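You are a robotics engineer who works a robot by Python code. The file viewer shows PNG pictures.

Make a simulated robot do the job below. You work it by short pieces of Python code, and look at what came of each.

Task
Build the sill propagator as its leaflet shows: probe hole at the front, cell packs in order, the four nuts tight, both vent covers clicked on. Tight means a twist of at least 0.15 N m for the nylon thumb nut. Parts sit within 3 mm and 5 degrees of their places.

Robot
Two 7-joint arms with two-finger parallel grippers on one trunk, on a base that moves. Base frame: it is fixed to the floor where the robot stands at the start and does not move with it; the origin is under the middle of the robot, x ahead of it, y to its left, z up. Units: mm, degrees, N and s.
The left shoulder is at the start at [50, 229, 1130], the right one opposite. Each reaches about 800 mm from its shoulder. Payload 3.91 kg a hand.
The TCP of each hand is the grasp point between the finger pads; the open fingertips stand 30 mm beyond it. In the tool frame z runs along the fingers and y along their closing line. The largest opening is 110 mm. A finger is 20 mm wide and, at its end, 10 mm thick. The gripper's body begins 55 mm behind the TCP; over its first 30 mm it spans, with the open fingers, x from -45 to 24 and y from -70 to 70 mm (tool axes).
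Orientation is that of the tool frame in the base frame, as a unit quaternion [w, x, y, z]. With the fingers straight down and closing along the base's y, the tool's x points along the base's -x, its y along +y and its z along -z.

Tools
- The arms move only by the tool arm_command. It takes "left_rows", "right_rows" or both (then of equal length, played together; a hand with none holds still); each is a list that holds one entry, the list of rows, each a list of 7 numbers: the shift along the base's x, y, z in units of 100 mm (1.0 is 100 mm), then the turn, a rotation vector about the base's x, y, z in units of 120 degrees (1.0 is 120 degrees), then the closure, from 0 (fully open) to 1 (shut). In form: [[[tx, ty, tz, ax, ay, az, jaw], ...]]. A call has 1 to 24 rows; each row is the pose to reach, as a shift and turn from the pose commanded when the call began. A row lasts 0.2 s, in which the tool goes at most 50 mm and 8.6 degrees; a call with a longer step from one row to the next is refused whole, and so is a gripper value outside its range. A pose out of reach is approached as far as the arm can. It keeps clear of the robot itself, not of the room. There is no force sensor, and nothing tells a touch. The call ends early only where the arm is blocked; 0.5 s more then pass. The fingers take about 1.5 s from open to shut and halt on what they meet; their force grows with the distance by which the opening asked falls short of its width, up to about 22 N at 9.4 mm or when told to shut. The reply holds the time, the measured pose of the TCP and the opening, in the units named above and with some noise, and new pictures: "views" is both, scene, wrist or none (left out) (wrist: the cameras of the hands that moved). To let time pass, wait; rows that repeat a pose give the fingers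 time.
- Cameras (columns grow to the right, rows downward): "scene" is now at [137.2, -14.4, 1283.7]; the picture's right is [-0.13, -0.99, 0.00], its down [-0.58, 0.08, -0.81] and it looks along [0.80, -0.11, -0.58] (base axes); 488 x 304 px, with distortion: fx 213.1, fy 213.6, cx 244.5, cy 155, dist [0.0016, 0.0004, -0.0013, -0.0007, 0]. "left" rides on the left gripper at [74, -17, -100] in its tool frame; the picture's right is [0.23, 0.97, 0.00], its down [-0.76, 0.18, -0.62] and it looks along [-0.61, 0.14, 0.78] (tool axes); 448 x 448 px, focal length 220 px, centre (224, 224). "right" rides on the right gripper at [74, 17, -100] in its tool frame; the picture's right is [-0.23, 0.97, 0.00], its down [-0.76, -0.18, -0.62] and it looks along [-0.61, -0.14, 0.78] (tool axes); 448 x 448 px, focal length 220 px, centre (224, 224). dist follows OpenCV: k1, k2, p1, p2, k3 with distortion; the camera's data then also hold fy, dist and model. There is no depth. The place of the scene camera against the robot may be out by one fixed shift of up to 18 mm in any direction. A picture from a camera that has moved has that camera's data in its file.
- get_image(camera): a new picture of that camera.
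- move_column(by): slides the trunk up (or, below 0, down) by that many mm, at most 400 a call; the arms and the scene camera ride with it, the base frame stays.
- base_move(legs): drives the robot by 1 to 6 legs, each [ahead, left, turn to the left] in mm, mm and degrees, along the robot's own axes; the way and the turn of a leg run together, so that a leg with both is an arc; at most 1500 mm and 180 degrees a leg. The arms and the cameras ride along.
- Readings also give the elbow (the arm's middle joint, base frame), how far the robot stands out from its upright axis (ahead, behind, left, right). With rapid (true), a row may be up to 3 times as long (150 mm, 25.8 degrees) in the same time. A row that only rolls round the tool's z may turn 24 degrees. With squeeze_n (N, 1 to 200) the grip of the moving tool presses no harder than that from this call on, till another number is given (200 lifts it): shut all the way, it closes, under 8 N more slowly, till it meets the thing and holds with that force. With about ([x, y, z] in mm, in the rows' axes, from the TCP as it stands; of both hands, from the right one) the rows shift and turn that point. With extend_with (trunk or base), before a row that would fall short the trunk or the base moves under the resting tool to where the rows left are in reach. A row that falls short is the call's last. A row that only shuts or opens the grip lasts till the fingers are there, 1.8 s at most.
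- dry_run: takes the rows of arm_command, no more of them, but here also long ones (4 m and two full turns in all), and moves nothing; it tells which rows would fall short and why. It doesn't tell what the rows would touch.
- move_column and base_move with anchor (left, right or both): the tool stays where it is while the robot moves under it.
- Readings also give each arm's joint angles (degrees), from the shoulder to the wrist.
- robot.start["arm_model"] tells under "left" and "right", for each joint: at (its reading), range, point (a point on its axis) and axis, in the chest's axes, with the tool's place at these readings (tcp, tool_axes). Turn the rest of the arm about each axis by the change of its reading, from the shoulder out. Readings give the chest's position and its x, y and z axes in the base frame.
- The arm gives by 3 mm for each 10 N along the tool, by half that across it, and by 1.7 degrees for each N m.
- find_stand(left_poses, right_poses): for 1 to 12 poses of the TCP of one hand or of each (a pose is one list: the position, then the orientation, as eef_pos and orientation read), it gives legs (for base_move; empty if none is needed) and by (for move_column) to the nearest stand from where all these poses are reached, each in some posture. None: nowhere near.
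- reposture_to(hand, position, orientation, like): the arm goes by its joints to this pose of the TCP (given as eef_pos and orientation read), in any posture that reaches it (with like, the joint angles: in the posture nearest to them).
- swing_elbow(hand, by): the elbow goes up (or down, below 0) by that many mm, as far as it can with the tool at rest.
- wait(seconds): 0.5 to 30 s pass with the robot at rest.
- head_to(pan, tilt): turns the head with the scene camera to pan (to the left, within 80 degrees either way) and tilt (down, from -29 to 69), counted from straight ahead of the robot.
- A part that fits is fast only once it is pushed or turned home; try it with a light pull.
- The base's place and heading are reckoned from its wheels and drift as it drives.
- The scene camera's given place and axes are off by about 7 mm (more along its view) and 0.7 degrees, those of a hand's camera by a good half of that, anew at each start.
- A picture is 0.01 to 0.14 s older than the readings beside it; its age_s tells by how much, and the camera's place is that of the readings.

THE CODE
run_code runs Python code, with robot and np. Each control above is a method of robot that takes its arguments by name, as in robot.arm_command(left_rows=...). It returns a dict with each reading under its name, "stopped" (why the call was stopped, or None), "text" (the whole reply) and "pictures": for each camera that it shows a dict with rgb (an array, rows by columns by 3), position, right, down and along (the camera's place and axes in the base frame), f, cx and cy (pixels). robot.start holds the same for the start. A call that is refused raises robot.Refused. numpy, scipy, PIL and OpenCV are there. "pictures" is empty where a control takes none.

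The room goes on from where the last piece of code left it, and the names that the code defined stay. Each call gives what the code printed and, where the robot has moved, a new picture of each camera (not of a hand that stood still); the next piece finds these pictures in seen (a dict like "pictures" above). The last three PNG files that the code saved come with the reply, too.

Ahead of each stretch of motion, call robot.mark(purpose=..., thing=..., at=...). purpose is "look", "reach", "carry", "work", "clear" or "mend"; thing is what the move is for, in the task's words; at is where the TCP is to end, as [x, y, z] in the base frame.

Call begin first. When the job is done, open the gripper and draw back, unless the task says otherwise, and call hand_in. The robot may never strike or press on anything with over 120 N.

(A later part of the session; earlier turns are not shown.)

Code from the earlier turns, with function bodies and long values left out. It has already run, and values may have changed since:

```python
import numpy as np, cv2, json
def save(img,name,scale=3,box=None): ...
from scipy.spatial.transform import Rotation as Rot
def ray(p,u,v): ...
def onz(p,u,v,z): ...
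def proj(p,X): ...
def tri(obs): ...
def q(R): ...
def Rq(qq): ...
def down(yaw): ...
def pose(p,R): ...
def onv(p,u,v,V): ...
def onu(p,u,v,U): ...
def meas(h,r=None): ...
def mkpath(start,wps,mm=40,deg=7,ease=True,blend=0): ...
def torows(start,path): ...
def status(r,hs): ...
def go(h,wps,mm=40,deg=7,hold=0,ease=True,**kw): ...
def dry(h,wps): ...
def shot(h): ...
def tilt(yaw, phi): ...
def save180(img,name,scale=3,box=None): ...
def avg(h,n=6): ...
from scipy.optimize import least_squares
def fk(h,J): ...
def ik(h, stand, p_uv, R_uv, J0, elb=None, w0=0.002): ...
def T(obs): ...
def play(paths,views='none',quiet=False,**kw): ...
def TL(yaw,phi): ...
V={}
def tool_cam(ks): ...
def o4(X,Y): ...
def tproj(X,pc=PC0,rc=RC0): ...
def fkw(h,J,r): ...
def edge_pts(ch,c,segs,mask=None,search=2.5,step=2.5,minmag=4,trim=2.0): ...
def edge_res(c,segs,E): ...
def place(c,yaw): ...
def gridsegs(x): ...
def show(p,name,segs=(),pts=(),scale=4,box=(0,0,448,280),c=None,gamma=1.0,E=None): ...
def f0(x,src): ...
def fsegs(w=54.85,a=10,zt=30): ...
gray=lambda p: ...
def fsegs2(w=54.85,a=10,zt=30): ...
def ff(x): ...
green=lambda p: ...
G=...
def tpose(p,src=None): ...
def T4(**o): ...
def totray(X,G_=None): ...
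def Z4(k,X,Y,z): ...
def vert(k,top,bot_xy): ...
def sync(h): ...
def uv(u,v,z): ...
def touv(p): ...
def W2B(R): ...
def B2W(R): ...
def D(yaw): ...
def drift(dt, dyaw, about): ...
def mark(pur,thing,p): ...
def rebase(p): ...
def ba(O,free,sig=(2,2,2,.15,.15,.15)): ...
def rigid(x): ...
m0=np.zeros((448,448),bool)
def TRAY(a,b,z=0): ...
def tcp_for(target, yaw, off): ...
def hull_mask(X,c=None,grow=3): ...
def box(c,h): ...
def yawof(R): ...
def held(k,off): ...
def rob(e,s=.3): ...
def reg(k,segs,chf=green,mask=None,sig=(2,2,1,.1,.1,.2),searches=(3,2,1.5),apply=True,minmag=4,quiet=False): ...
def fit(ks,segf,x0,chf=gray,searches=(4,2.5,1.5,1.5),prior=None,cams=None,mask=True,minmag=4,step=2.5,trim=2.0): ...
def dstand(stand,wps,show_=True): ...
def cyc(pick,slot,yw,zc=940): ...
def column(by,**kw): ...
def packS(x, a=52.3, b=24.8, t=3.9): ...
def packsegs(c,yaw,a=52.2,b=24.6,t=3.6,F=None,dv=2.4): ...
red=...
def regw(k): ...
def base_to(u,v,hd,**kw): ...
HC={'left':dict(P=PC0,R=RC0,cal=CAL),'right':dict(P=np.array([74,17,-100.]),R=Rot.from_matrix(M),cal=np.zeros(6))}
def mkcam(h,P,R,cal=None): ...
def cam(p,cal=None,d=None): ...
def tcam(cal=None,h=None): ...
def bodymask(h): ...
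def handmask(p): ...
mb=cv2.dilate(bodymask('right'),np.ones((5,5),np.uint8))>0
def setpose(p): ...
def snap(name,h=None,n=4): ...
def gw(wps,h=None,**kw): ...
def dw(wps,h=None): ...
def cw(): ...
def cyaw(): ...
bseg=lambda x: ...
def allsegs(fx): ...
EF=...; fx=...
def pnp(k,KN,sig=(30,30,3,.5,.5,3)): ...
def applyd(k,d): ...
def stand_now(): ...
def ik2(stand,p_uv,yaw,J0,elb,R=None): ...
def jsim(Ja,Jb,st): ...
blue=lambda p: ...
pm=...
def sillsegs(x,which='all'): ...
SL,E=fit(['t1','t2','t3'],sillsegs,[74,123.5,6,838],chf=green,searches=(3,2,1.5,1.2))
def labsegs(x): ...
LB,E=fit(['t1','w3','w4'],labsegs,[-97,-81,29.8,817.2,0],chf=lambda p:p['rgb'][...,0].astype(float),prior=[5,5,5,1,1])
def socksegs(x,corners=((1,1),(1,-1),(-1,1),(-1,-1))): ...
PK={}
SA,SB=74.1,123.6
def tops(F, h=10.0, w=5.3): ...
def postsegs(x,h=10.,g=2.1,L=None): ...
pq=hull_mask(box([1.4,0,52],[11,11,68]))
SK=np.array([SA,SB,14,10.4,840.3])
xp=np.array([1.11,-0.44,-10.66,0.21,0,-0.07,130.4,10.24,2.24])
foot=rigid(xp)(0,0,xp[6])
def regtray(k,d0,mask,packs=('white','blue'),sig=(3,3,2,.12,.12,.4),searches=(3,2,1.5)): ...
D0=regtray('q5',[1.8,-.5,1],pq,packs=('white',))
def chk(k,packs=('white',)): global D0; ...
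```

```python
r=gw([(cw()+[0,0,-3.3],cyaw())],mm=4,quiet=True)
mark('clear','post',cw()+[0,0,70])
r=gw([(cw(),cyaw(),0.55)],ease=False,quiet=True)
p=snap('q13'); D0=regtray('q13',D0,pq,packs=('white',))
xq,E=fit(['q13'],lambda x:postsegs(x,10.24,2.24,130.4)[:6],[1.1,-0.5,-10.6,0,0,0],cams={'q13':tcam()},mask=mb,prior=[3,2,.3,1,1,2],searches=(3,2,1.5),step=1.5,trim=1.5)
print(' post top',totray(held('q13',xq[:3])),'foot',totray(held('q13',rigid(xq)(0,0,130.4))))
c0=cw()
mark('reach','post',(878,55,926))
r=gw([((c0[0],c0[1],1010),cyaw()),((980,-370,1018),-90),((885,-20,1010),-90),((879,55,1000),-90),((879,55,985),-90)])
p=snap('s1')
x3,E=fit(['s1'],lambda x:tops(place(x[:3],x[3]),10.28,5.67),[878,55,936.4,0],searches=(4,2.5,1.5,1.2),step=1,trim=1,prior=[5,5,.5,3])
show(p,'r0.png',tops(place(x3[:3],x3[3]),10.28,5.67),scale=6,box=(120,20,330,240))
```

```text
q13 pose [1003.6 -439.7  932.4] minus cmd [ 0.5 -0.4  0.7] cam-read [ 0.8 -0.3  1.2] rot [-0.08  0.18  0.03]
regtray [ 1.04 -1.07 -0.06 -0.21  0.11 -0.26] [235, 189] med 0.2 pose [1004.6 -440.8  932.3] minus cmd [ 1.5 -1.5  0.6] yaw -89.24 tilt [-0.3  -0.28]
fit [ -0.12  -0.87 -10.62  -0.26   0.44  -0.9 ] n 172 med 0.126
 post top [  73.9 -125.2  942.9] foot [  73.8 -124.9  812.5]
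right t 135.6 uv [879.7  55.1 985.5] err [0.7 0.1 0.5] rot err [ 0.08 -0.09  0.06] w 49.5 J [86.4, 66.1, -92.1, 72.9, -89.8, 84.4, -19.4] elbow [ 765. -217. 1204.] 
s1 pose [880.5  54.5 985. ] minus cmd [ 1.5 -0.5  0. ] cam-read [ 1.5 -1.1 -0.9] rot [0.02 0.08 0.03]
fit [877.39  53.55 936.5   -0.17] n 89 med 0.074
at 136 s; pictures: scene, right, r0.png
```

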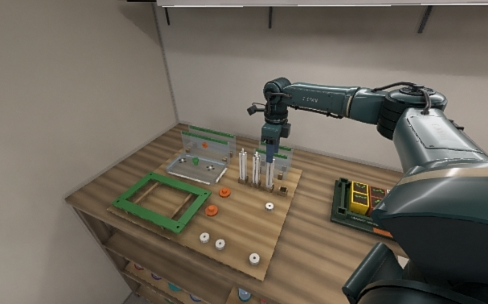

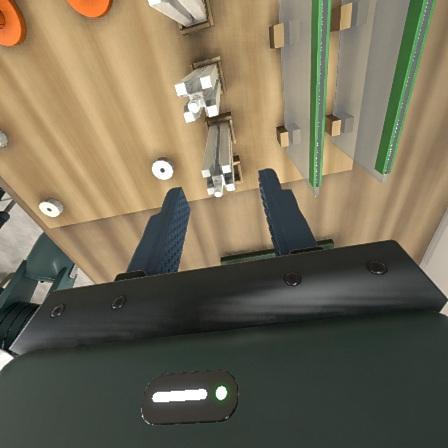

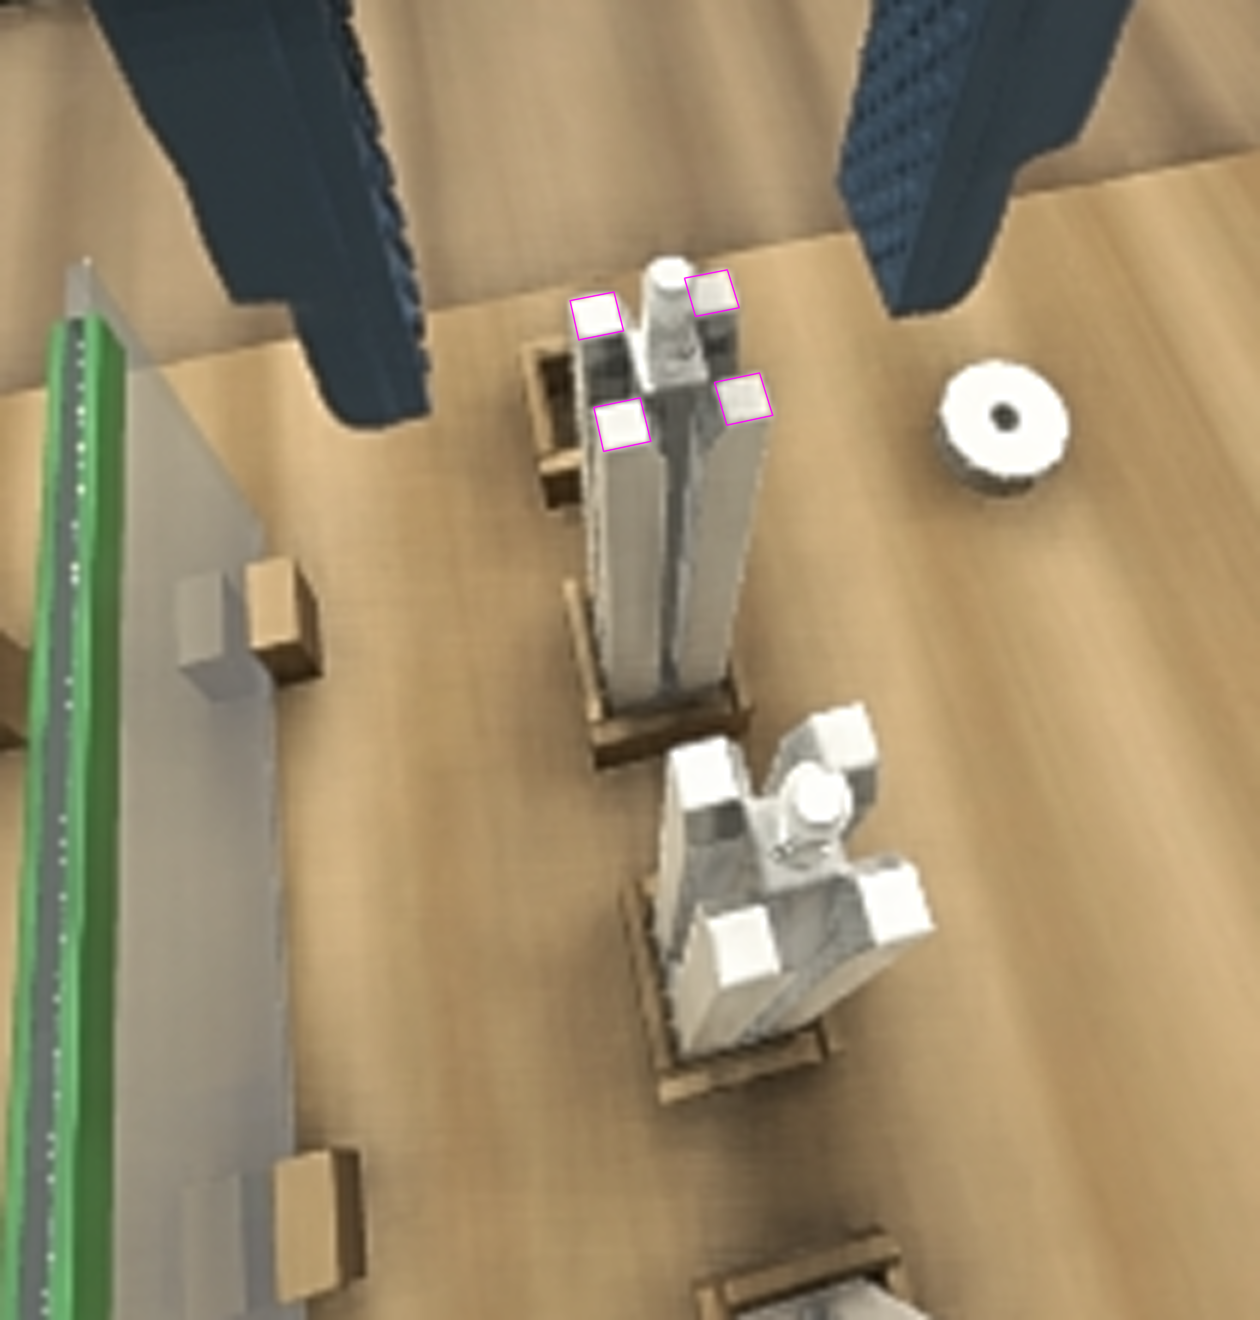

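```python
def pickpost(k,x3):
    p=V[k]; e=p['P']-p['cw']
    t=np.array([x3[0]-0.5*e[0],x3[1]-0.5*e[1],926])
    r=gw([((t[0],t[1],972),-90),(t,-90)],mm=20)
    r=gw([(cw(),cyaw(),1.0)],ease=False)
    p=snap(k+'g'); return r
def hover(k,sa,sb,yw,wps,d0,packs):
    global xp,foot,D0
    sk=TRAY(sa*SA,sb*SB,0); tg=np.array([sk[0]-d0[0],sk[1]-d0[1],969])
    wps=wps+[((tg[0],tg[1],995),yw)]
    if not dw(wps+[(tg,yw),(tg-[0,0,45],yw)]): return False
    mark('carry','post',tg-[0,0,36])
    r=gw(wps,mm=35)
    if r['bad']: return False
    r=gw([(tg,yw)],mm=10)
    p=snap(k)
    xp,E=fit([k],lambda x:postsegs(x,10.24,2.24,130.4),[0.5,-0.45,-11.3,0,0,0],cams={k:tcam()},mask=mb,prior=[3,1,.3,.5,.4,1],searches=(4,2.5,1.5,1.2),step=1.5,trim=1.5)
    foot=rigid(xp)(0,0,130.4)
    D0=regtray(k,d0,pq,packs=packs,searches=(4,2.5,1.5))
    print('foot',foot.round(2),totray(held(k,foot)))
    show(p,'r1.png',socksegs(SK)+sillsegs(SL),scale=7,box=(110,60,330,220),gamma=.6)
    return True
r=pickpost('s1',x3)
c0=cw()
if 18.5<r['right_width']<20.5:
    hover('s2',-1,-1,G[3]-180,[((c0[0],c0[1],960),-90),((880,-40,1000),-100),((890,-300,1010),-160)],[1.5,-1,0.5],('white','blue'))
```

```text
right t 137.1 uv [875.4  53.3 925.8] err [-1.2 -0.5 -0.2] rot err [ 0.16 -0.01  0.06] w 49.5 J [83.6, 64.8, -98.4, 71.9, -88.2, 75.6, -19.3] elbow [ 762. -214. 1191.] 
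right t 138.0 uv [875.8  53.4 925.7] err [-0.8 -0.4 -0.3] rot err [ 0.15 -0.17  0.06] w 19.6 J [83.6, 64.9, -98.4, 72.0, -88.3, 75.5, -19.2] elbow [ 762. -214. 1191.] 
s1g pose [876.   53.3 925.4] minus cmd [-0.6 -0.5 -0.6] cam-read [ 0.5 -0.1 -0.5] rot [ 0.15 -0.09  0.  ]
every row is in reach
right t 142.4 uv [ 853.7 -439.8  994.3] err [-0.5  0.4 -0.7] rot err [-0.11  0.01 -0.2 ] w 19.6 J [90.8, 136.2, -94.7, 91.1, -90.7, 86.0, 18.2] elbow [ 566. -517. 1208.] 
right t 143.7 uv [ 854.4 -440.8  969.1] err [ 0.1 -0.6  0.1] rot err [-0.11  0.01 -0.2 ] w 19.6 J [92.9, 136.0, -99.3, 90.3, -92.2, 82.7, 17.8] elbow [ 568. -515. 1196.] 
s2 pose [ 854.7 -441.6  968.9] minus cmd [ 0.4 -1.4 -0.1] cam-read [ 0.7 -1.6 -0.4] rot [-0.04  0.   -0.24]
fit [  0.45  -0.96 -11.69  -0.17   0.35   0.69] n 192 med 0.128
regtray [ 1.31 -1.8  -2.29  0.49 -0.29 -0.27] [314, 292, 215] med 0.25 pose [ 856.  -443.4  966.6] minus cmd [ 1.7 -3.2 -2.4] yaw -179.77 tilt [0.29 0.44]
foot [  1.24  -0.57 118.71] [ -72.  -124.4  847.9]
at 144 s; pictures: scene, right, r1.png
```

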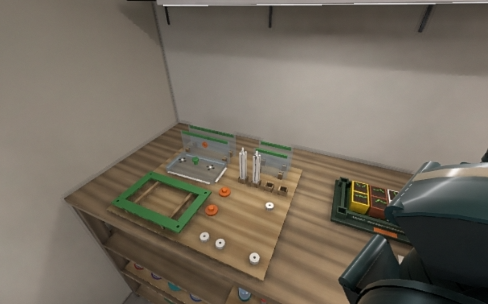

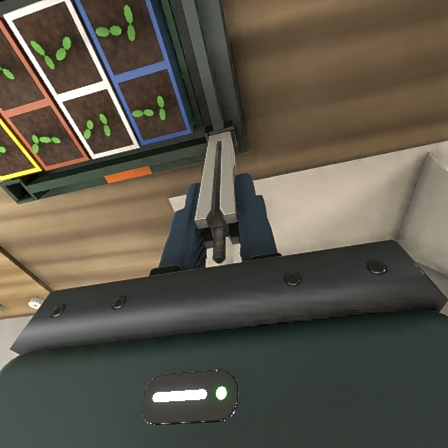

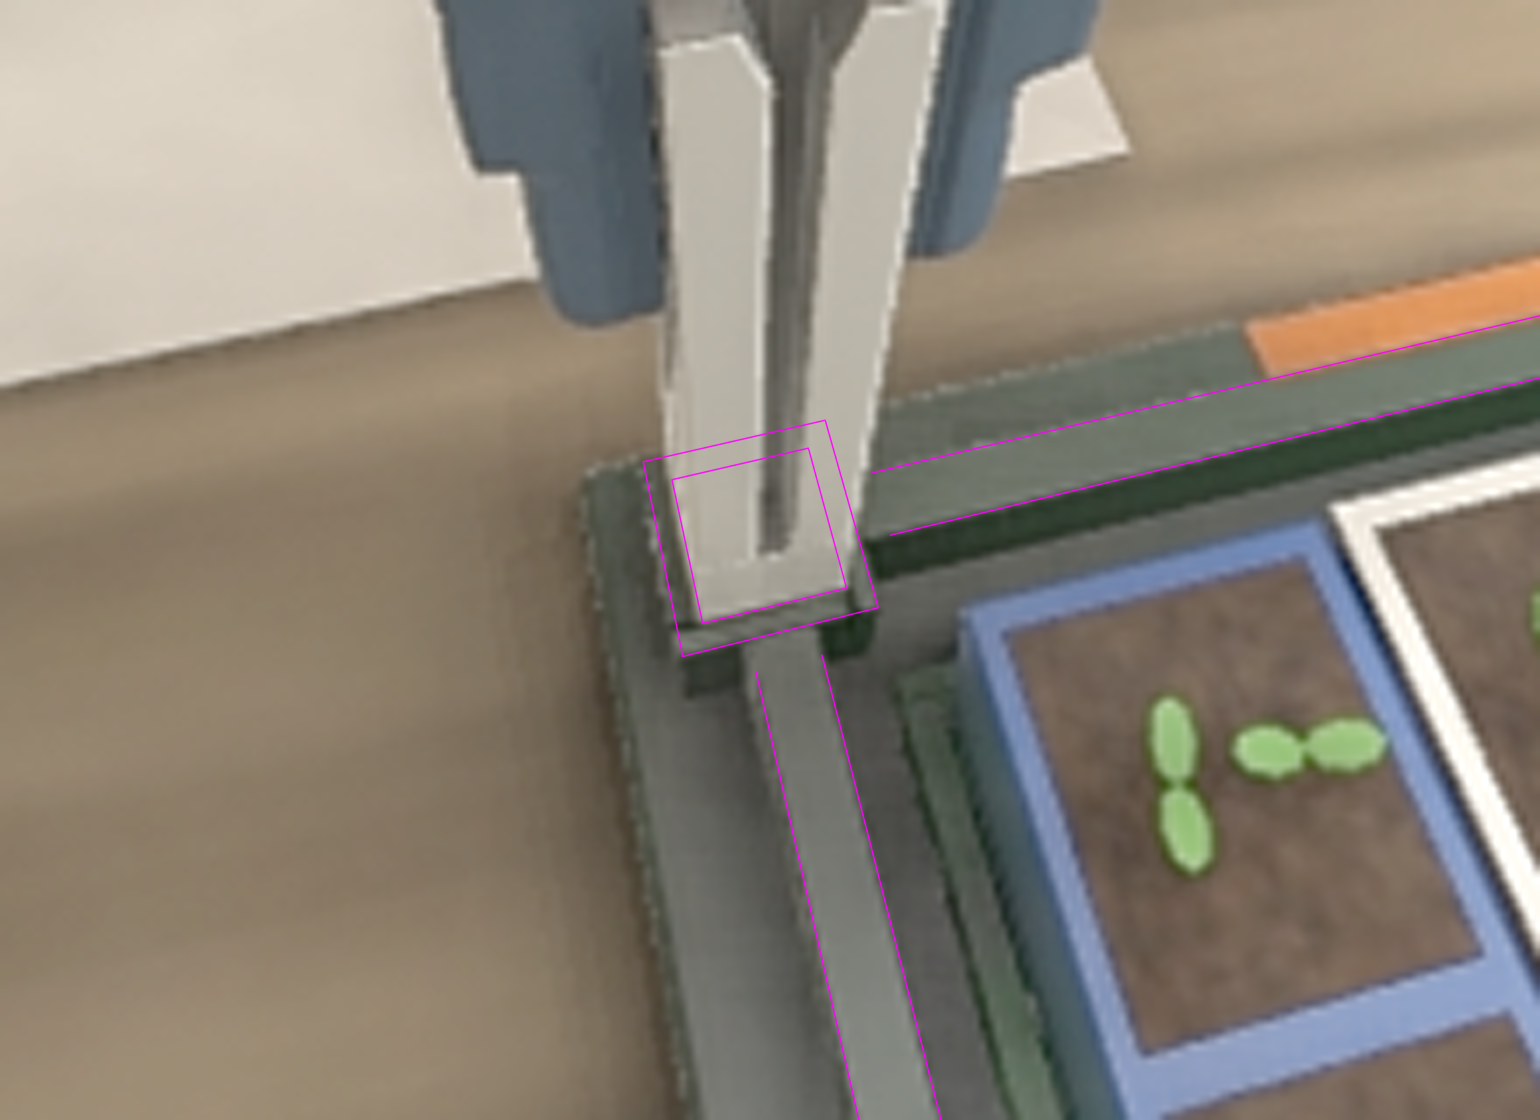

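```python
def rawpose(k):
    p=dict(V[k]); setpose(p); return p['P'],p['Rw']
ks=['b3','b5','q4','q6','q13','s2']
RAW={k:rawpose(k) for k in ks}
PN=['yellow','terra','white','blue']; CH=dict(white=gray,yellow=gray,terra=red,blue=blue)
def dof(k):
    p=V[k]; return np.r_[p['P']-RAW[k][0],np.degrees((p['Rw']*RAW[k][1].inv()).as_rotvec())]
x0=np.r_[HC['right']['cal'],fx,np.concatenate([PK[n] for n in PN]),[52.2,24.6,3.6,2.4],np.concatenate([dof(k) for k in ks])]
def unpack(x):
    cal=x[:6]; pk={n:x[9+4*i:13+4*i] for i,n in enumerate(PN)}; sh=x[25:29]; cs={}
    for i,k in enumerate(ks):
        d=x[29+6*i:35+6*i]; cs[k]=mkcam('right',RAW[k][0]+d[:3],Rot.from_rotvec(np.radians(d[3:]))*RAW[k][1],cal)
    cs['c7']=cam(V['c7'])
    return cal,{n:packsegs(pk[n][:3],pk[n][3],sh[0],sh[1],sh[2],dv=sh[3]) for n in PN},cs
SS=sillsegs(SL); LS=labsegs(LB)
x=x0.copy()
for sr in(2,1.3):
    cal,ps,cs=unpack(x); EE=[]
    for k in ks+['c7']:
        p=V[k]; m=handmask(p)|(pm if k[0]=='b' else pq if k!='c7' else m0); mP=hull_mask(box(TRAY(0,0,840),[53,104,24]),cs[k],1)
        for n in PN:
            if n=='blue' and k in('b3','b5','c7'): continue
            EE.append((k,n,edge_pts(CH[n](p),cs[k],ps[n],m,search=sr,minmag=6,step=4)))
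        EE.append((k,'sill',edge_pts(green(p),cs[k],SS,m|mP,search=sr,minmag=4,step=4)))
    def f(x):
        cal,ps,cs=unpack(x); ps['sill']=SS
        e=[rob(edge_res(cs[k],ps[n],E),.3)*.3 for k,n,E in EE]
        e+=[rob(edge_res(tcam(cal),allsegs(x[6:9]),EF),.25)*.2,cal[:3]/3*.15,cal[3:]/.4*.15,(x[6:9]-[54.9,9.6,30])/.15*.15,(x[9:29]-x0[9:29])/2*.15,x[29:]/np.tile([2,2,1.2,.15,.15,.3],len(ks))*.15]
        return np.concatenate(e)
    s=least_squares(f,x); x=s.x
    print('cal',x[:9].round(2),'shape',x[25:29].round(2))
for i,n in enumerate(PN): print(n,totray(x[9+4*i:12+4*i]),x[12+4*i].round(2))
cal,ps,cs=unpack(x); ps['sill']=SS
for i,k in enumerate(ks): print(k,x[29+6*i:35+6*i].round(2),[(n,len(E),round(float(np.median(np.abs(edge_res(cs[k],ps[n],E)))),2)) for kk,n,E in EE if kk==k and len(E)])
XJ=x
```

```text
cal [-1.66  0.92  1.99  0.06  0.04 -0.15 54.91  9.56 30.1 ] shape [51.44 24.3   3.7   2.64]
cal [-1.66  0.92  1.98  0.06  0.05 -0.15 54.91  9.56 30.11] shape [51.43 24.3   3.7   2.64]
yellow [  0.8  77.5 864.3] 0.76
terra [ -0.6  25.3 864.3] 0.77
white [ -0.5 -26.9 864.3] 0.66
blue [  0.6 -78.  864.3] 0.7
b3 [ 1.99 -1.67  1.62  0.05 -0.06 -0.09] [('terra', 130, 0.14), ('white', 242, 0.06), ('sill', 145, 0.2)]
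b5 [ 1.9  -1.82  2.13  0.04 -0.02 -0.2 ] [('terra', 138, 0.2), ('white', 265, 0.07), ('sill', 91, 0.19)]
q4 [ 1.72 -0.3   1.2   0.02 -0.09 -0.11] [('terra', 6, 0.29), ('white', 192, 0.11), ('blue', 188, 0.1), ('sill', 119, 0.13)]
q6 [ 0.55 -1.09  0.94  0.11 -0.05 -0.06] [('white', 145, 0.09), ('blue', 224, 0.09), ('sill', 118, 0.11)]
q13 [ 0.88 -1.49  1.09  0.09 -0.04 -0.23] [('white', 149, 0.09), ('blue', 225, 0.1), ('sill', 117, 0.1)]
s2 [ 2.79 -0.86  0.42 -0.01 -0.01 -0.03] [('yellow', 45, 0.2), ('terra', 143, 0.09), ('white', 213, 0.14), ('blue', 182, 0.09), ('sill', 134, 0.2)]
at 144 s; pictures: none, as the robot has not moved
```

```python
HC['right']['cal']=XJ[:6].copy()
for i,n in enumerate(PN): PK[n]=XJ[9+4*i:13+4*i].copy()
packsegs.__defaults__=(51.43,24.3,3.7,None,2.64)
def redo(k,d0,mask,packs):
    setpose(V[k]); return regtray(k,d0,mask,packs=packs)
xp,E=fit(['s2'],lambda x:postsegs(x,10.24,2.24,130.4),[0.5,-0.45,-11.3,0,0,0],cams={'s2':tcam()},mask=mb,prior=[3,1,.3,.5,.2,1],searches=(4,2.5,1.5,1.2),step=1.5,trim=1.5)
foot=rigid(xp)(0,0,130.4)
D0=redo('s2',[2.8,-.9,.4],pq,('white','blue','terra')); print(foot,totray(held('s2',foot)))
def insert(k,sa,sb,packs,yw):
    global D0
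    e=totray(held(k,foot))-[sa*SA,sb*SB,844]; ey=(yawof(V[k]['Rw'])-xp[5]*0.5-yw+180)%360-180; print('err',e,ey)
    r=gw([(cw()-e,cyaw()-ey)],mm=4)
    p=snap(k+'b'); D0=regtray(k+'b',D0,pq,packs=packs)
    e=totray(held(k+'b',foot))-[sa*SA,sb*SB,844]; print('err2',e)
    if np.abs(e[:2]).max()>1.8: show(p,'r1.png',socksegs(SK),scale=12,box=(170,100,270,170),gamma=.6); return False
    mark('work','post',cw()+[0,0,-28])
    c0=cw()-[e[0],e[1],0]
    r=gw([(c0+[0,0,-1.5],cyaw()),(c0+[0,0,-e[2]-29-2.5],cyaw())],mm=5)
    p=snap(k+'c'); D0=regtray(k+'c',D0,pq,packs=packs)
    x_,E=fit([k+'c'],lambda x:postsegs(x,10.24,2.24,130.4)[:6],xp[:6],cams={k+'c':tcam()},mask=mb,prior=[3,1,.3,1,1,1],searches=(3,2,1.5),step=1.5,trim=1.5)
    ft=totray(held(k+'c',rigid(x_)(0,0,130.4))); print(' post top',totray(held(k+'c',x_[:3])),'foot',ft)
    show(p,'r1.png',scale=6,box=(130,70,320,270),gamma=.7)
    return ft[2]<817.5
print(insert('s2',-1,-1,('white','blue','terra'),G[3]-180))
```

```text
fit [  0.64  -0.92 -11.76  -0.19   0.38   0.66] n 192 med 0.122
regtray [ 2.81 -0.86  0.41 -0.01 -0.01 -0.02] [340, 291, 229, 216] med 0.12 pose [ 857.5 -442.5  969.3] minus cmd [ 3.2 -2.3  0.3] yaw -179.52 tilt [ 0.01 -0.06]
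[  1.49801906  -0.48373596 118.63570552] [ -70.9 -124.6  850.7]
err [ 3.2 -1.   6.7] -0.5905562146163845
right t 144.8 uv [ 850.5 -438.6  962.4] err [-0.6  0.6  0.1] rot err [ 0.   0.  -0.1] w 19.6 J [93.1, 136.4, -100.5, 91.3, -92.5, 81.8, 18.0] elbow [ 565. -518. 1194.] 
s2b pose [ 850.2 -439.1  961.6] minus cmd [-0.8  0.1 -0.7] cam-read [-0.4 -1.  -1.7] rot [-0.06  0.09 -0.28]
regtray [ 3.8  -1.06  1.27 -0.03 -0.06 -0.05] [315, 288, 218, 216] med 0.13 pose [ 854.1 -440.2  962.8] minus cmd [ 3.  -1.   0.5] yaw -178.99 tilt [-0.04 -0.08]
err2 [-0.3  1.4  0.2]
right t 146.7 uv [ 849.9 -440.3  932.2] err [-1.5  0.3  1.6] rot err [ 0.13  0.34 -0.33] w 19.6 J [97.0, 135.9, -105.7, 89.3, -94.7, 79.5, 17.2] elbow [ 568. -518. 1179.] 
s2c pose [ 849.9 -440.4  932.1] minus cmd [-1.4  0.2  1.5] cam-read [ 0.2 -0.2 -0.3] rot [ 0.19  0.27 -0.31]
regtray [ 3.62 -1.21  2.01 -0.05  0.09 -0.05] [295, 319, 129, 242] med 0.12 pose [ 853.6 -441.6  934.1] minus cmd [ 2.2 -1.   3.5] yaw -179.03 tilt [-0.36  0.14]
fit [  0.77  -0.84 -11.96  -0.37   0.97   0.39] n 191 med 0.144
 post top [ -75.5 -123.2  946. ] foot [ -74.1 -123.7  815.6]
True
at 147 s; pictures: scene, right, r1.png
```

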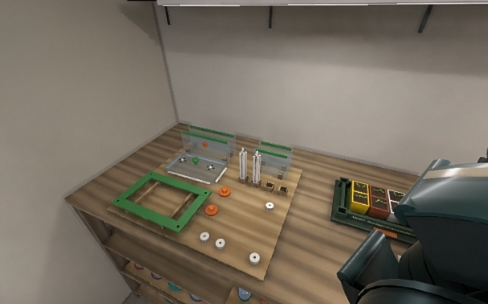

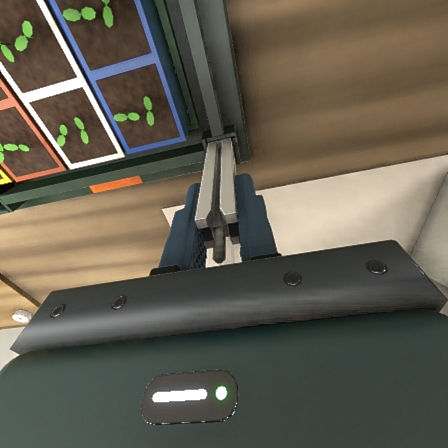

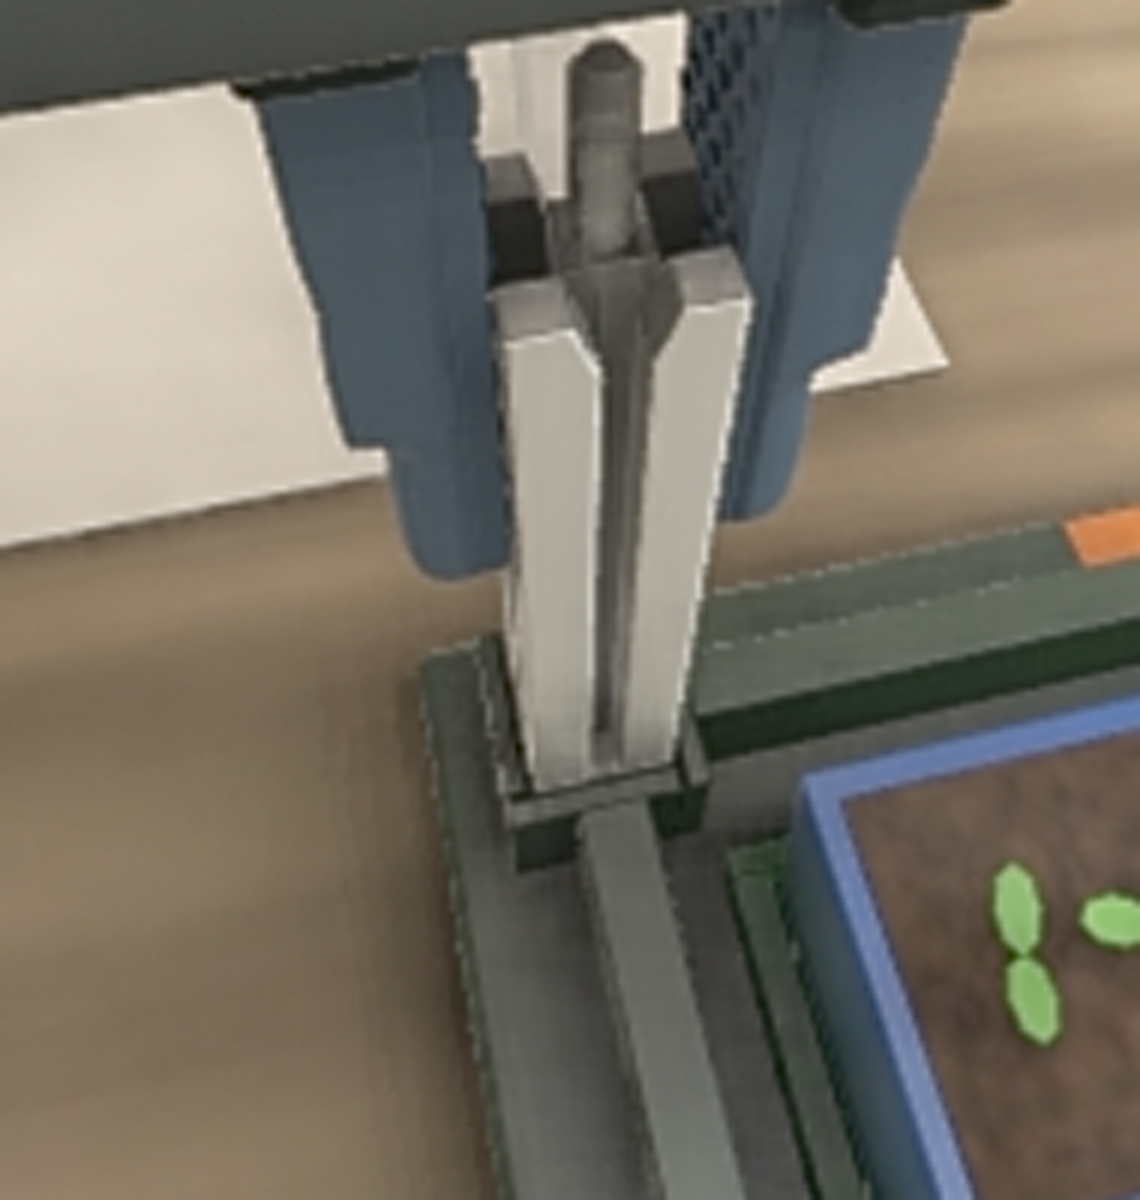

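```python
def nextpost(k,vv,mid):
    mark('clear','post',cw()+[0,0,70])
    r=gw([(cw(),cyaw(),0.55)],ease=False,quiet=True)
    c0=cw()
    mark('reach','post',(878,vv,926))
    r=gw([((c0[0],c0[1],1008),cyaw())]+mid+[((878,vv-25,1005),-90),((878,vv,995),-90),((878,vv,984),-90)])
    p=snap(k)
    x3,E=fit([k],lambda x:tops(place(x[:3],x[3]),10.28,5.67),[877.5,vv,937,0],searches=(4,2.5,1.5,1.2),step=1,trim=1,prior=[5,5,.5,3])
    show(p,'r0.png',tops(place(x3[:3],x3[3]),10.28,5.67),scale=6,box=(120,20,330,240))
    return x3,len(E[k])
x3,n=nextpost('u1',106,[((885,-300,1015),-155)])
if n>60:
    r=pickpost('u1',x3); c0=cw()
    if 18.5<r['right_width']<20.5:
        hover('u2',1,1,G[3]-90,[((c0[0],c0[1],965),-90),((885,-20,990),-90),((975,-150,1000),-90)],[2,-1,1],('yellow','terra'))
```

```text
right t 151.5 uv [877.6 105.6 982.6] err [-0.4 -0.4 -1.4] rot err [-0.08  0.09  0.06] w 50.0 J [85.5, 56.3, -90.5, 62.4, -90.2, 85.1, -20.2] elbow [ 757. -166. 1198.] 
u1 pose [877.8 105.4 982.8] minus cmd [-0.2 -0.6 -1.2] cam-read [ 0.3 -0.5  0.5] rot [ 0.06  0.11 -0.08]
fit [877.37 106.09 936.72  -0.23] n 92 med 0.125
right t 152.8 uv [876.7 105.1 925.8] err [-0.7 -1.3 -0.2] rot err [ 0.09  0.08 -0.02] w 50.0 J [79.2, 54.6, -91.0, 59.7, -90.4, 78.3, -21.0] elbow [ 751. -164. 1176.] 
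right t 153.8 uv [876.6 105.1 925.9] err [-0.8 -1.3 -0.1] rot err [ 0.09  0.08 -0.02] w 19.6 J [79.2, 54.6, -91.0, 59.7, -90.4, 78.3, -21.0] elbow [ 751. -164. 1176.] 
u1g pose [876.8 104.6 925.9] minus cmd [-0.7 -1.8 -0.1] cam-read [ 0.3 -0.9  0. ] rot [ 0.01  0.1  -0.12]
every row is in reach
right t 157.0 uv [ 998.4 -190.   995.2] err [-0.4  1.1  0.2] rot err [-0.32  0.02 -0.19] w 19.6 J [79.6, 89.0, -85.4, 59.6, -87.5, 85.1, -56.1] elbow [ 739. -342. 1213.] 
right t 158.3 uv [ 999.5 -191.9  967.8] err [ 0.8 -0.8 -1.2] rot err [-0.32  0.02 -0.19] w 19.6 J [76.3, 88.4, -87.5, 59.0, -84.8, 80.4, -56.4] elbow [ 742. -340. 1206.] 
u2 pose [ 999.1 -191.6  968.2] minus cmd [ 0.4 -0.5 -0.8] cam-read [-0.8  0.6  0.7] rot [-0.34  0.02 -0.35]
fit [  0.78  -0.84 -11.61  -0.12   0.48   0.51] n 198 med 0.126
regtray [ 2.58 -3.22  3.36  0.14  0.01 -0.14] [108, 16, 94] med 0.16 pose [1001.7 -194.8  971.5] minus cmd [ 2.9 -3.7  2.5] yaw -89.74 tilt [-0.02 -0.2 ]
foot [  1.86  -0.57 118.79] [ 74.4 122.3 852.7]
at 158 s; pictures: scene, right, r0.png, r1.png
```

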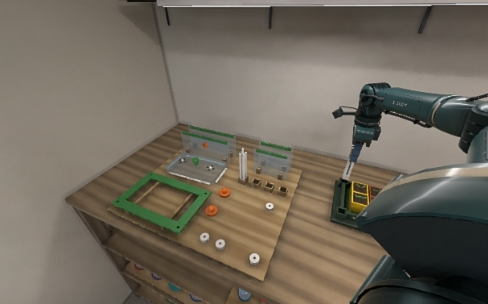

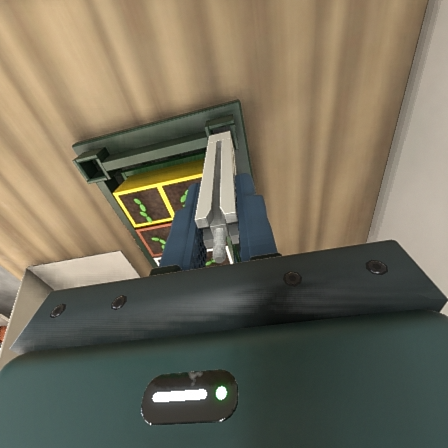

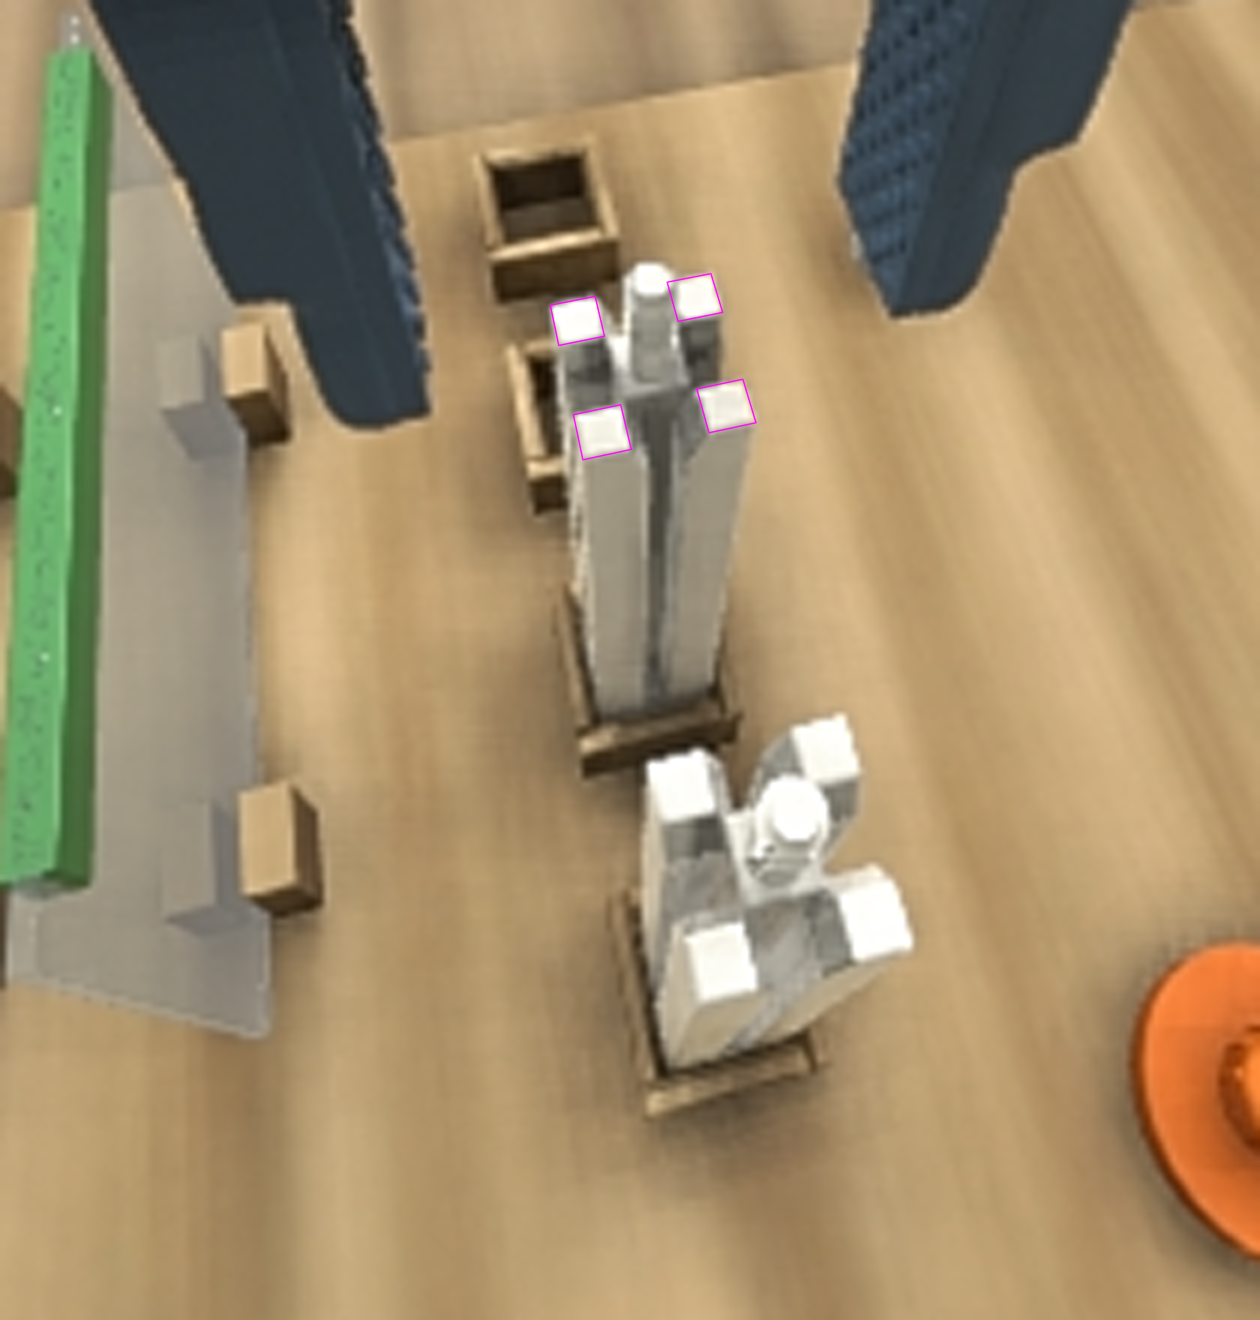

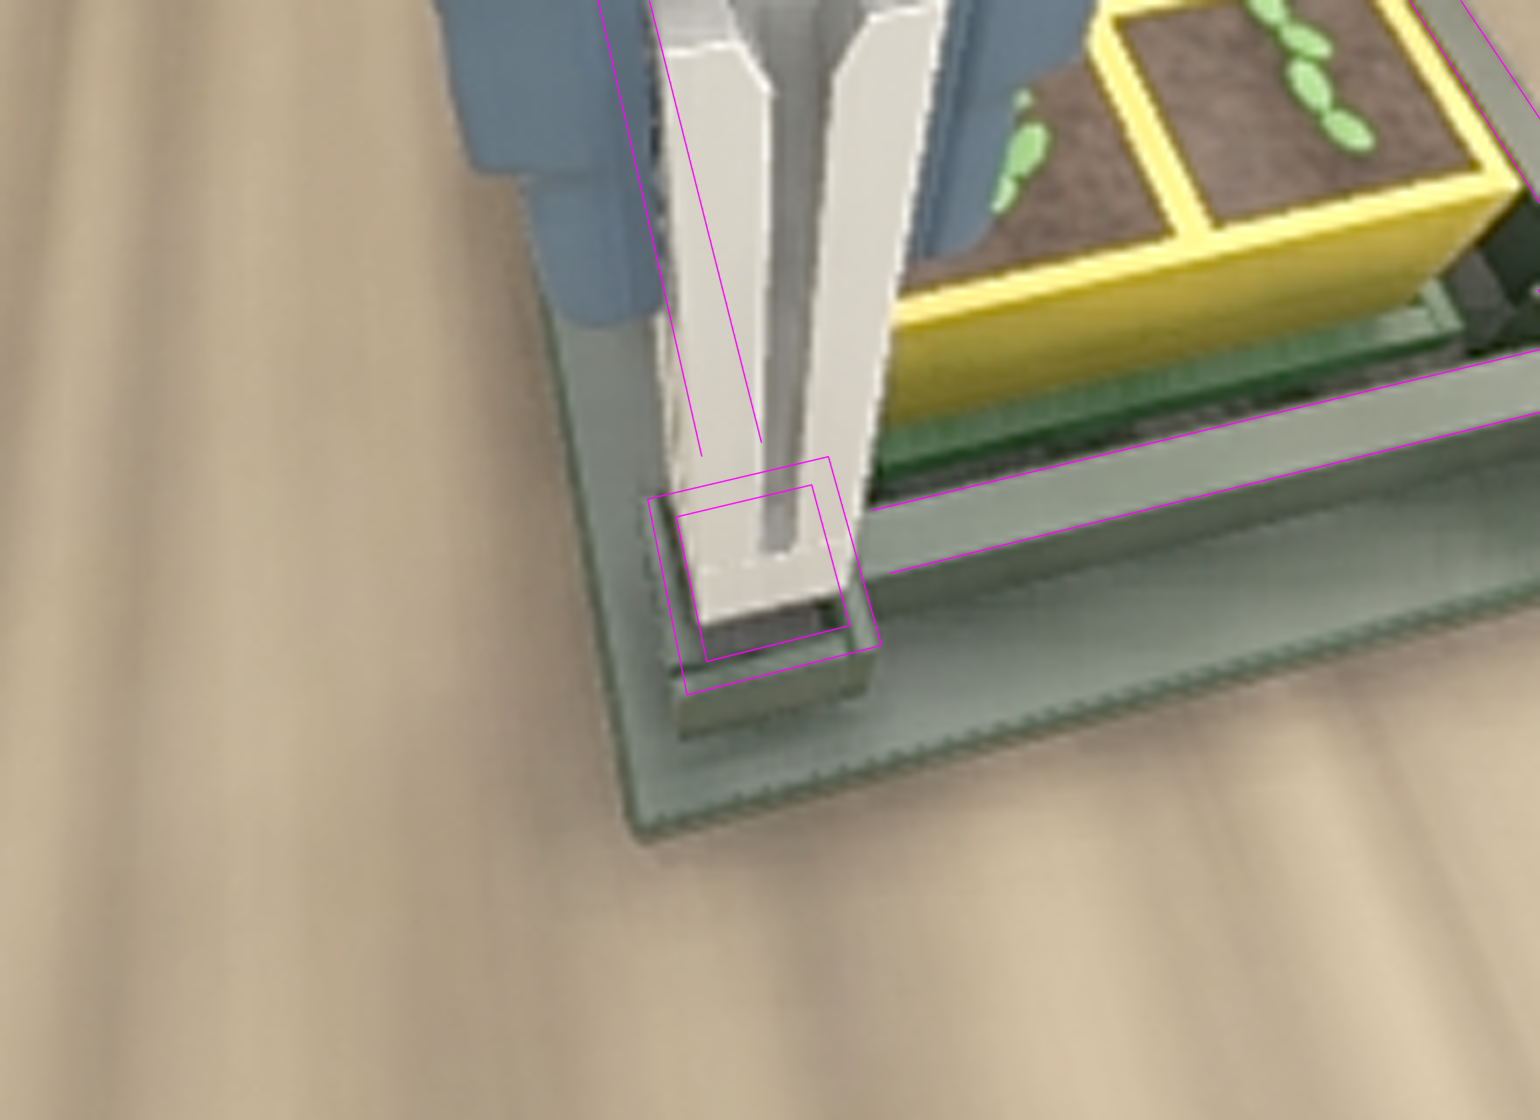

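```python
def sockout(x,corners=((1,1),(1,-1),(-1,1),(-1,-1))):
    ho,z=x; S_=[]
    for sa,sb in corners:
        F=place(TRAY(sa*SA,sb*SB,z),G[3])
        S_.append((F(sa*ho,-ho,0),F(sa*ho,ho,0),None)); S_.append((F(-ho,sb*ho,0),F(ho,sb*ho,0),None))
        for e in(1,-1):
            S_.append((F(-sa*ho,e*6,0),F(-sa*ho,e*ho,0),F(0,0,0))); S_.append((F(e*6,-sb*ho,0),F(e*ho,-sb*ho,0),F(0,0,0)))
    return S_
SO,E=fit(['t1','t2','t3','c7'],sockout,[14,840.3],chf=green,searches=(1.5,1.2),step=1.5,trim=1)
def platesegs(x,c):
    a,b,zt,zb=x; q_=totray(c['position']); S_=[]
    for s_ in(1,-1):
        z=zb if s_*q_[0]>a else zt; S_.append((TRAY(s_*a,-b+3,z),TRAY(s_*a,b-3,z),TRAY(s_*(a+5),0,z)))
        z=zb if s_*q_[1]>b else zt; S_.append((TRAY(-a+3,s_*b,z),TRAY(a-3,s_*b,z),TRAY(0,s_*(b+5),z)))
    return S_
rch=lambda p:p['rgb'][...,0].astype(float)
ks=['t1','t2','t3','c7','q4','s2','q6']; x=np.array([97.7,146.1,816,801])
for sr in(3,2,1.2):
    E={k:edge_pts(rch(V[k]),cam(V[k]),platesegs(x,cam(V[k])),handmask(V[k])|hull_mask(box(TRAY(0,0,840),[88,138,1]),cam(V[k]),1),search=sr,minmag=8) for k in ks}
    s=least_squares(lambda x:np.concatenate([rob(edge_res(cam(V[k]),platesegs(x,cam(V[k])),E[k])) for k in ks]),x); x=s.x
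print(x.round(2),np.median(np.abs(s.fun)),{k:len(E[k]) for k in ks}); PLT=x
def regtray(k,d0,mask,packs=('white','blue'),sig=(3,3,.7,.1,.1,.3),searches=(3,2,1.5),extra=()):
    p=V[k]; p['P']=p['P']+np.array(d0); c=cam(p)
    mP=hull_mask(box(TRAY(0,0,840),[53,104,24]),c,1)
    m=handmask(p)|mask; d=np.zeros(6)
    sets=[(packsegs(PK[n][:3],PK[n][3]),CH[n](p),m) for n in packs]+[(sillsegs(SL),green(p),m|mP),(platesegs(PLT,c),rch(p),m|mP|hull_mask(box(TRAY(0,0,840),[88,138,1]),c,1))]+[(sg,ch(p),m) for sg,ch in extra]
    for sr in searches:
        Es=[edge_pts(ch,cam(p,d=d),sg,mm_,search=sr,minmag=4) for sg,ch,mm_ in sets]
        def f(d):
            c=cam(p,d=d); return np.r_[np.concatenate([rob(edge_res(c,s_[0],E),max(.3,sr/4))*.3 for s_,E in zip(sets,Es)]),(d+np.r_[0,0,d0[2]-1.2,0,0,0])/np.array(sig)*.15]
        s=least_squares(f,d); d=s.x
    p['P']=p['P']+d[:3]; p['Rw']=Rot.from_rotvec(np.radians(d[3:]))*p['Rw']
    print('regtray',(d+np.r_[d0,0,0,0]).round(2),[len(E) for E in Es],'med',np.median(np.abs(s.fun[:-6]/.3)).round(2),'pose',p['P'].round(1),'minus cmd',(p['P']-p['cw']).round(1),'yaw',round(yawof(p['Rw']),2),'tilt',np.degrees(p['Rw'].apply([0,0,1])[:2]).round(2))
    return d[:3]+np.array(d0)
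D0=redo('u2',[2.5,-2,1.2],pq,('yellow','terra')); print(totray(held('u2',foot)))
SK[2]=SO[0]
show(V['u2'],'r1.png',socksegs(SK)+sillsegs(SL)+platesegs(PLT,cam(V['u2'])),scale=7,box=(60,80,280,220),gamma=.6)
```

```text
fit [ 14.4  840.31] n 377 med 0.176
[ 98.4  148.06 814.79 813.99] 0.13650394126615015 {'t1': 69, 't2': 28, 't3': 156, 'c7': 12, 'q4': 59, 's2': 29, 'q6': 64}
regtray [ 1.33 -3.54  1.22 -0.09  0.04  0.04] [110, 16, 94, 94] med 0.25 pose [1000.4 -195.1  969.4] minus cmd [ 1.7 -4.1  0.4] yaw -89.57 tilt [-0.05 -0.43]
[ 73.1 121.5 850.6]
at 158 s; pictures: r1.png
```

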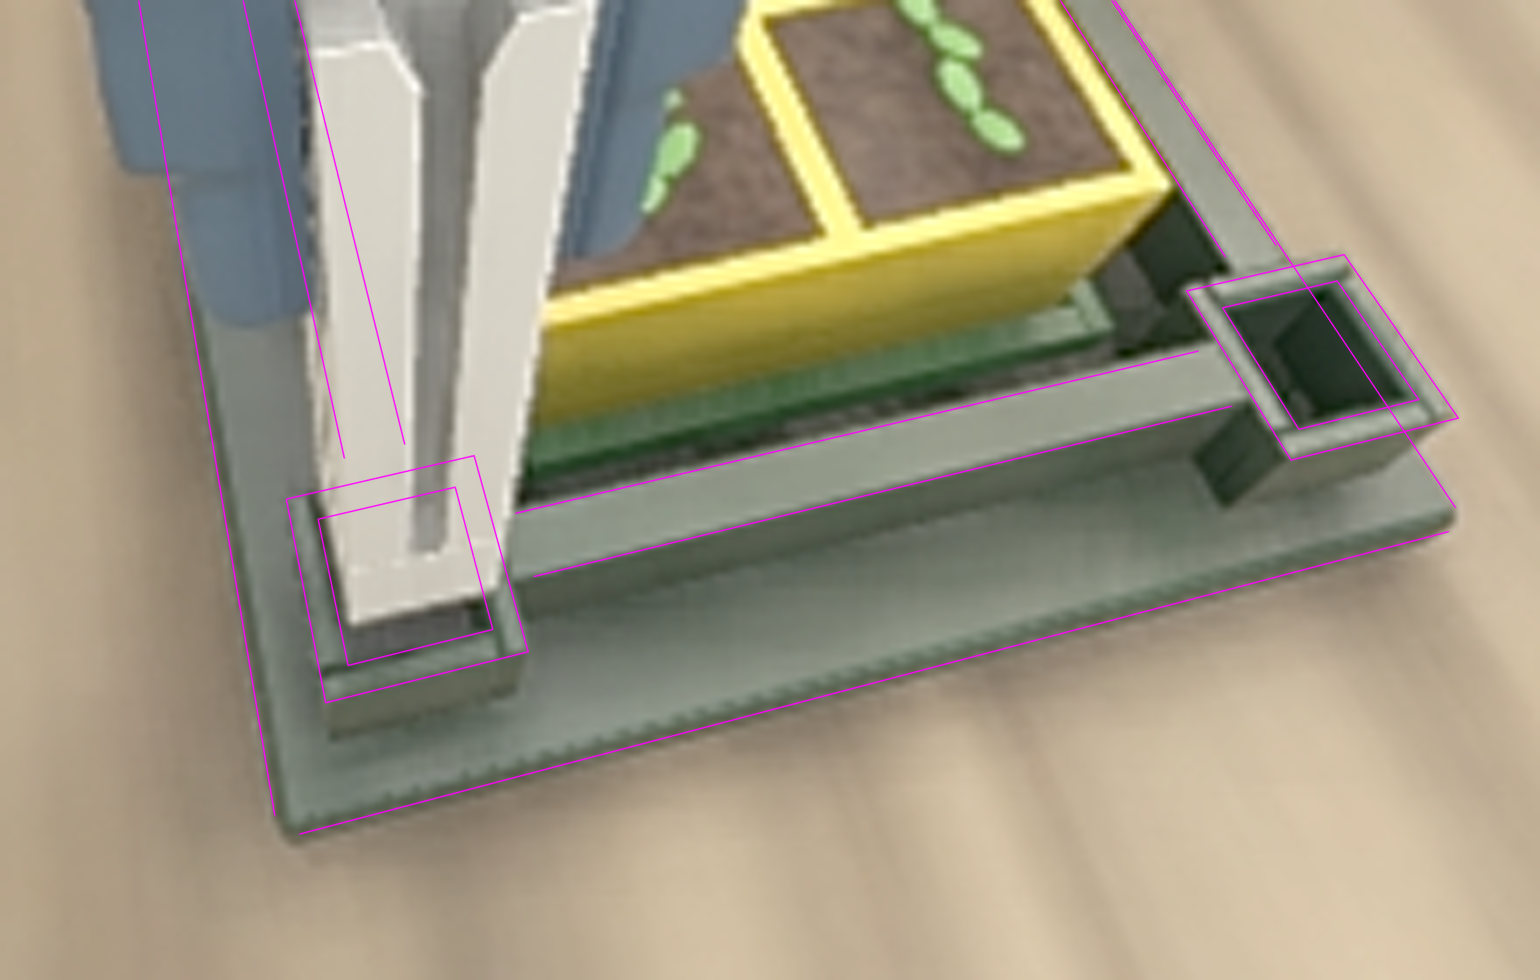

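```python
ok=insert('u2',1,1,('yellow','terra'),G[3]-90); print(ok)
```

```text
err [-1.  -2.1  6.6] -0.5701831765018994
right t 159.4 uv [1000.2 -189.3  963.1] err [ 0.5 -0.3  0.7] rot err [ 0.17  0.15 -0.36] w 19.6 J [75.4, 87.7, -87.9, 58.0, -83.6, 79.3, -57.5] elbow [ 745. -337. 1207.] 
u2b pose [ 999.9 -189.4  962.1] minus cmd [ 0.2 -0.4 -0.3] cam-read [-0.5 -0.2 -1.9] rot [ 0.09  0.33 -0.47]
regtray [ 1.64 -3.72  0.8  -0.06 -0.02  0.06] [102, 14, 83, 95] med 0.26 pose [1001.6 -193.1  962.9] minus cmd [ 1.8 -4.1  0.5] yaw -89.1 tilt [-0.31  0.02]
err2 [-0.4  0.9  0.2]
right t 161.2 uv [1000.  -191.   932.2] err [-0.1 -1.1  1.5] rot err [-0.09 -0.08  0.04] w 19.6 J [71.5, 86.3, -89.9, 56.3, -80.6, 74.2, -58.9] elbow [ 744. -327. 1201.] 
u2c pose [ 999.6 -191.5  932.5] minus cmd [-0.5 -1.7  1.8] cam-read [-0.8 -1.1  0.5] rot [-0.03 -0.1   0.03]
regtray [ 1.2  -4.89  1.1  -0.24  0.05 -0.52] [105, 15, 81, 101] med 0.29 pose [1000.8 -196.4  933.6] minus cmd [ 0.7 -6.6  2.9] yaw -89.17 tilt [ 0.05 -0.27]
fit [  0.91  -0.79 -11.81  -0.24   0.79   0.38] n 190 med 0.147
 post top [ 73.3 120.2 945.4] foot [ 74.  121.4 815. ]
True
at 161 s; pictures: scene, right, r1.png
```

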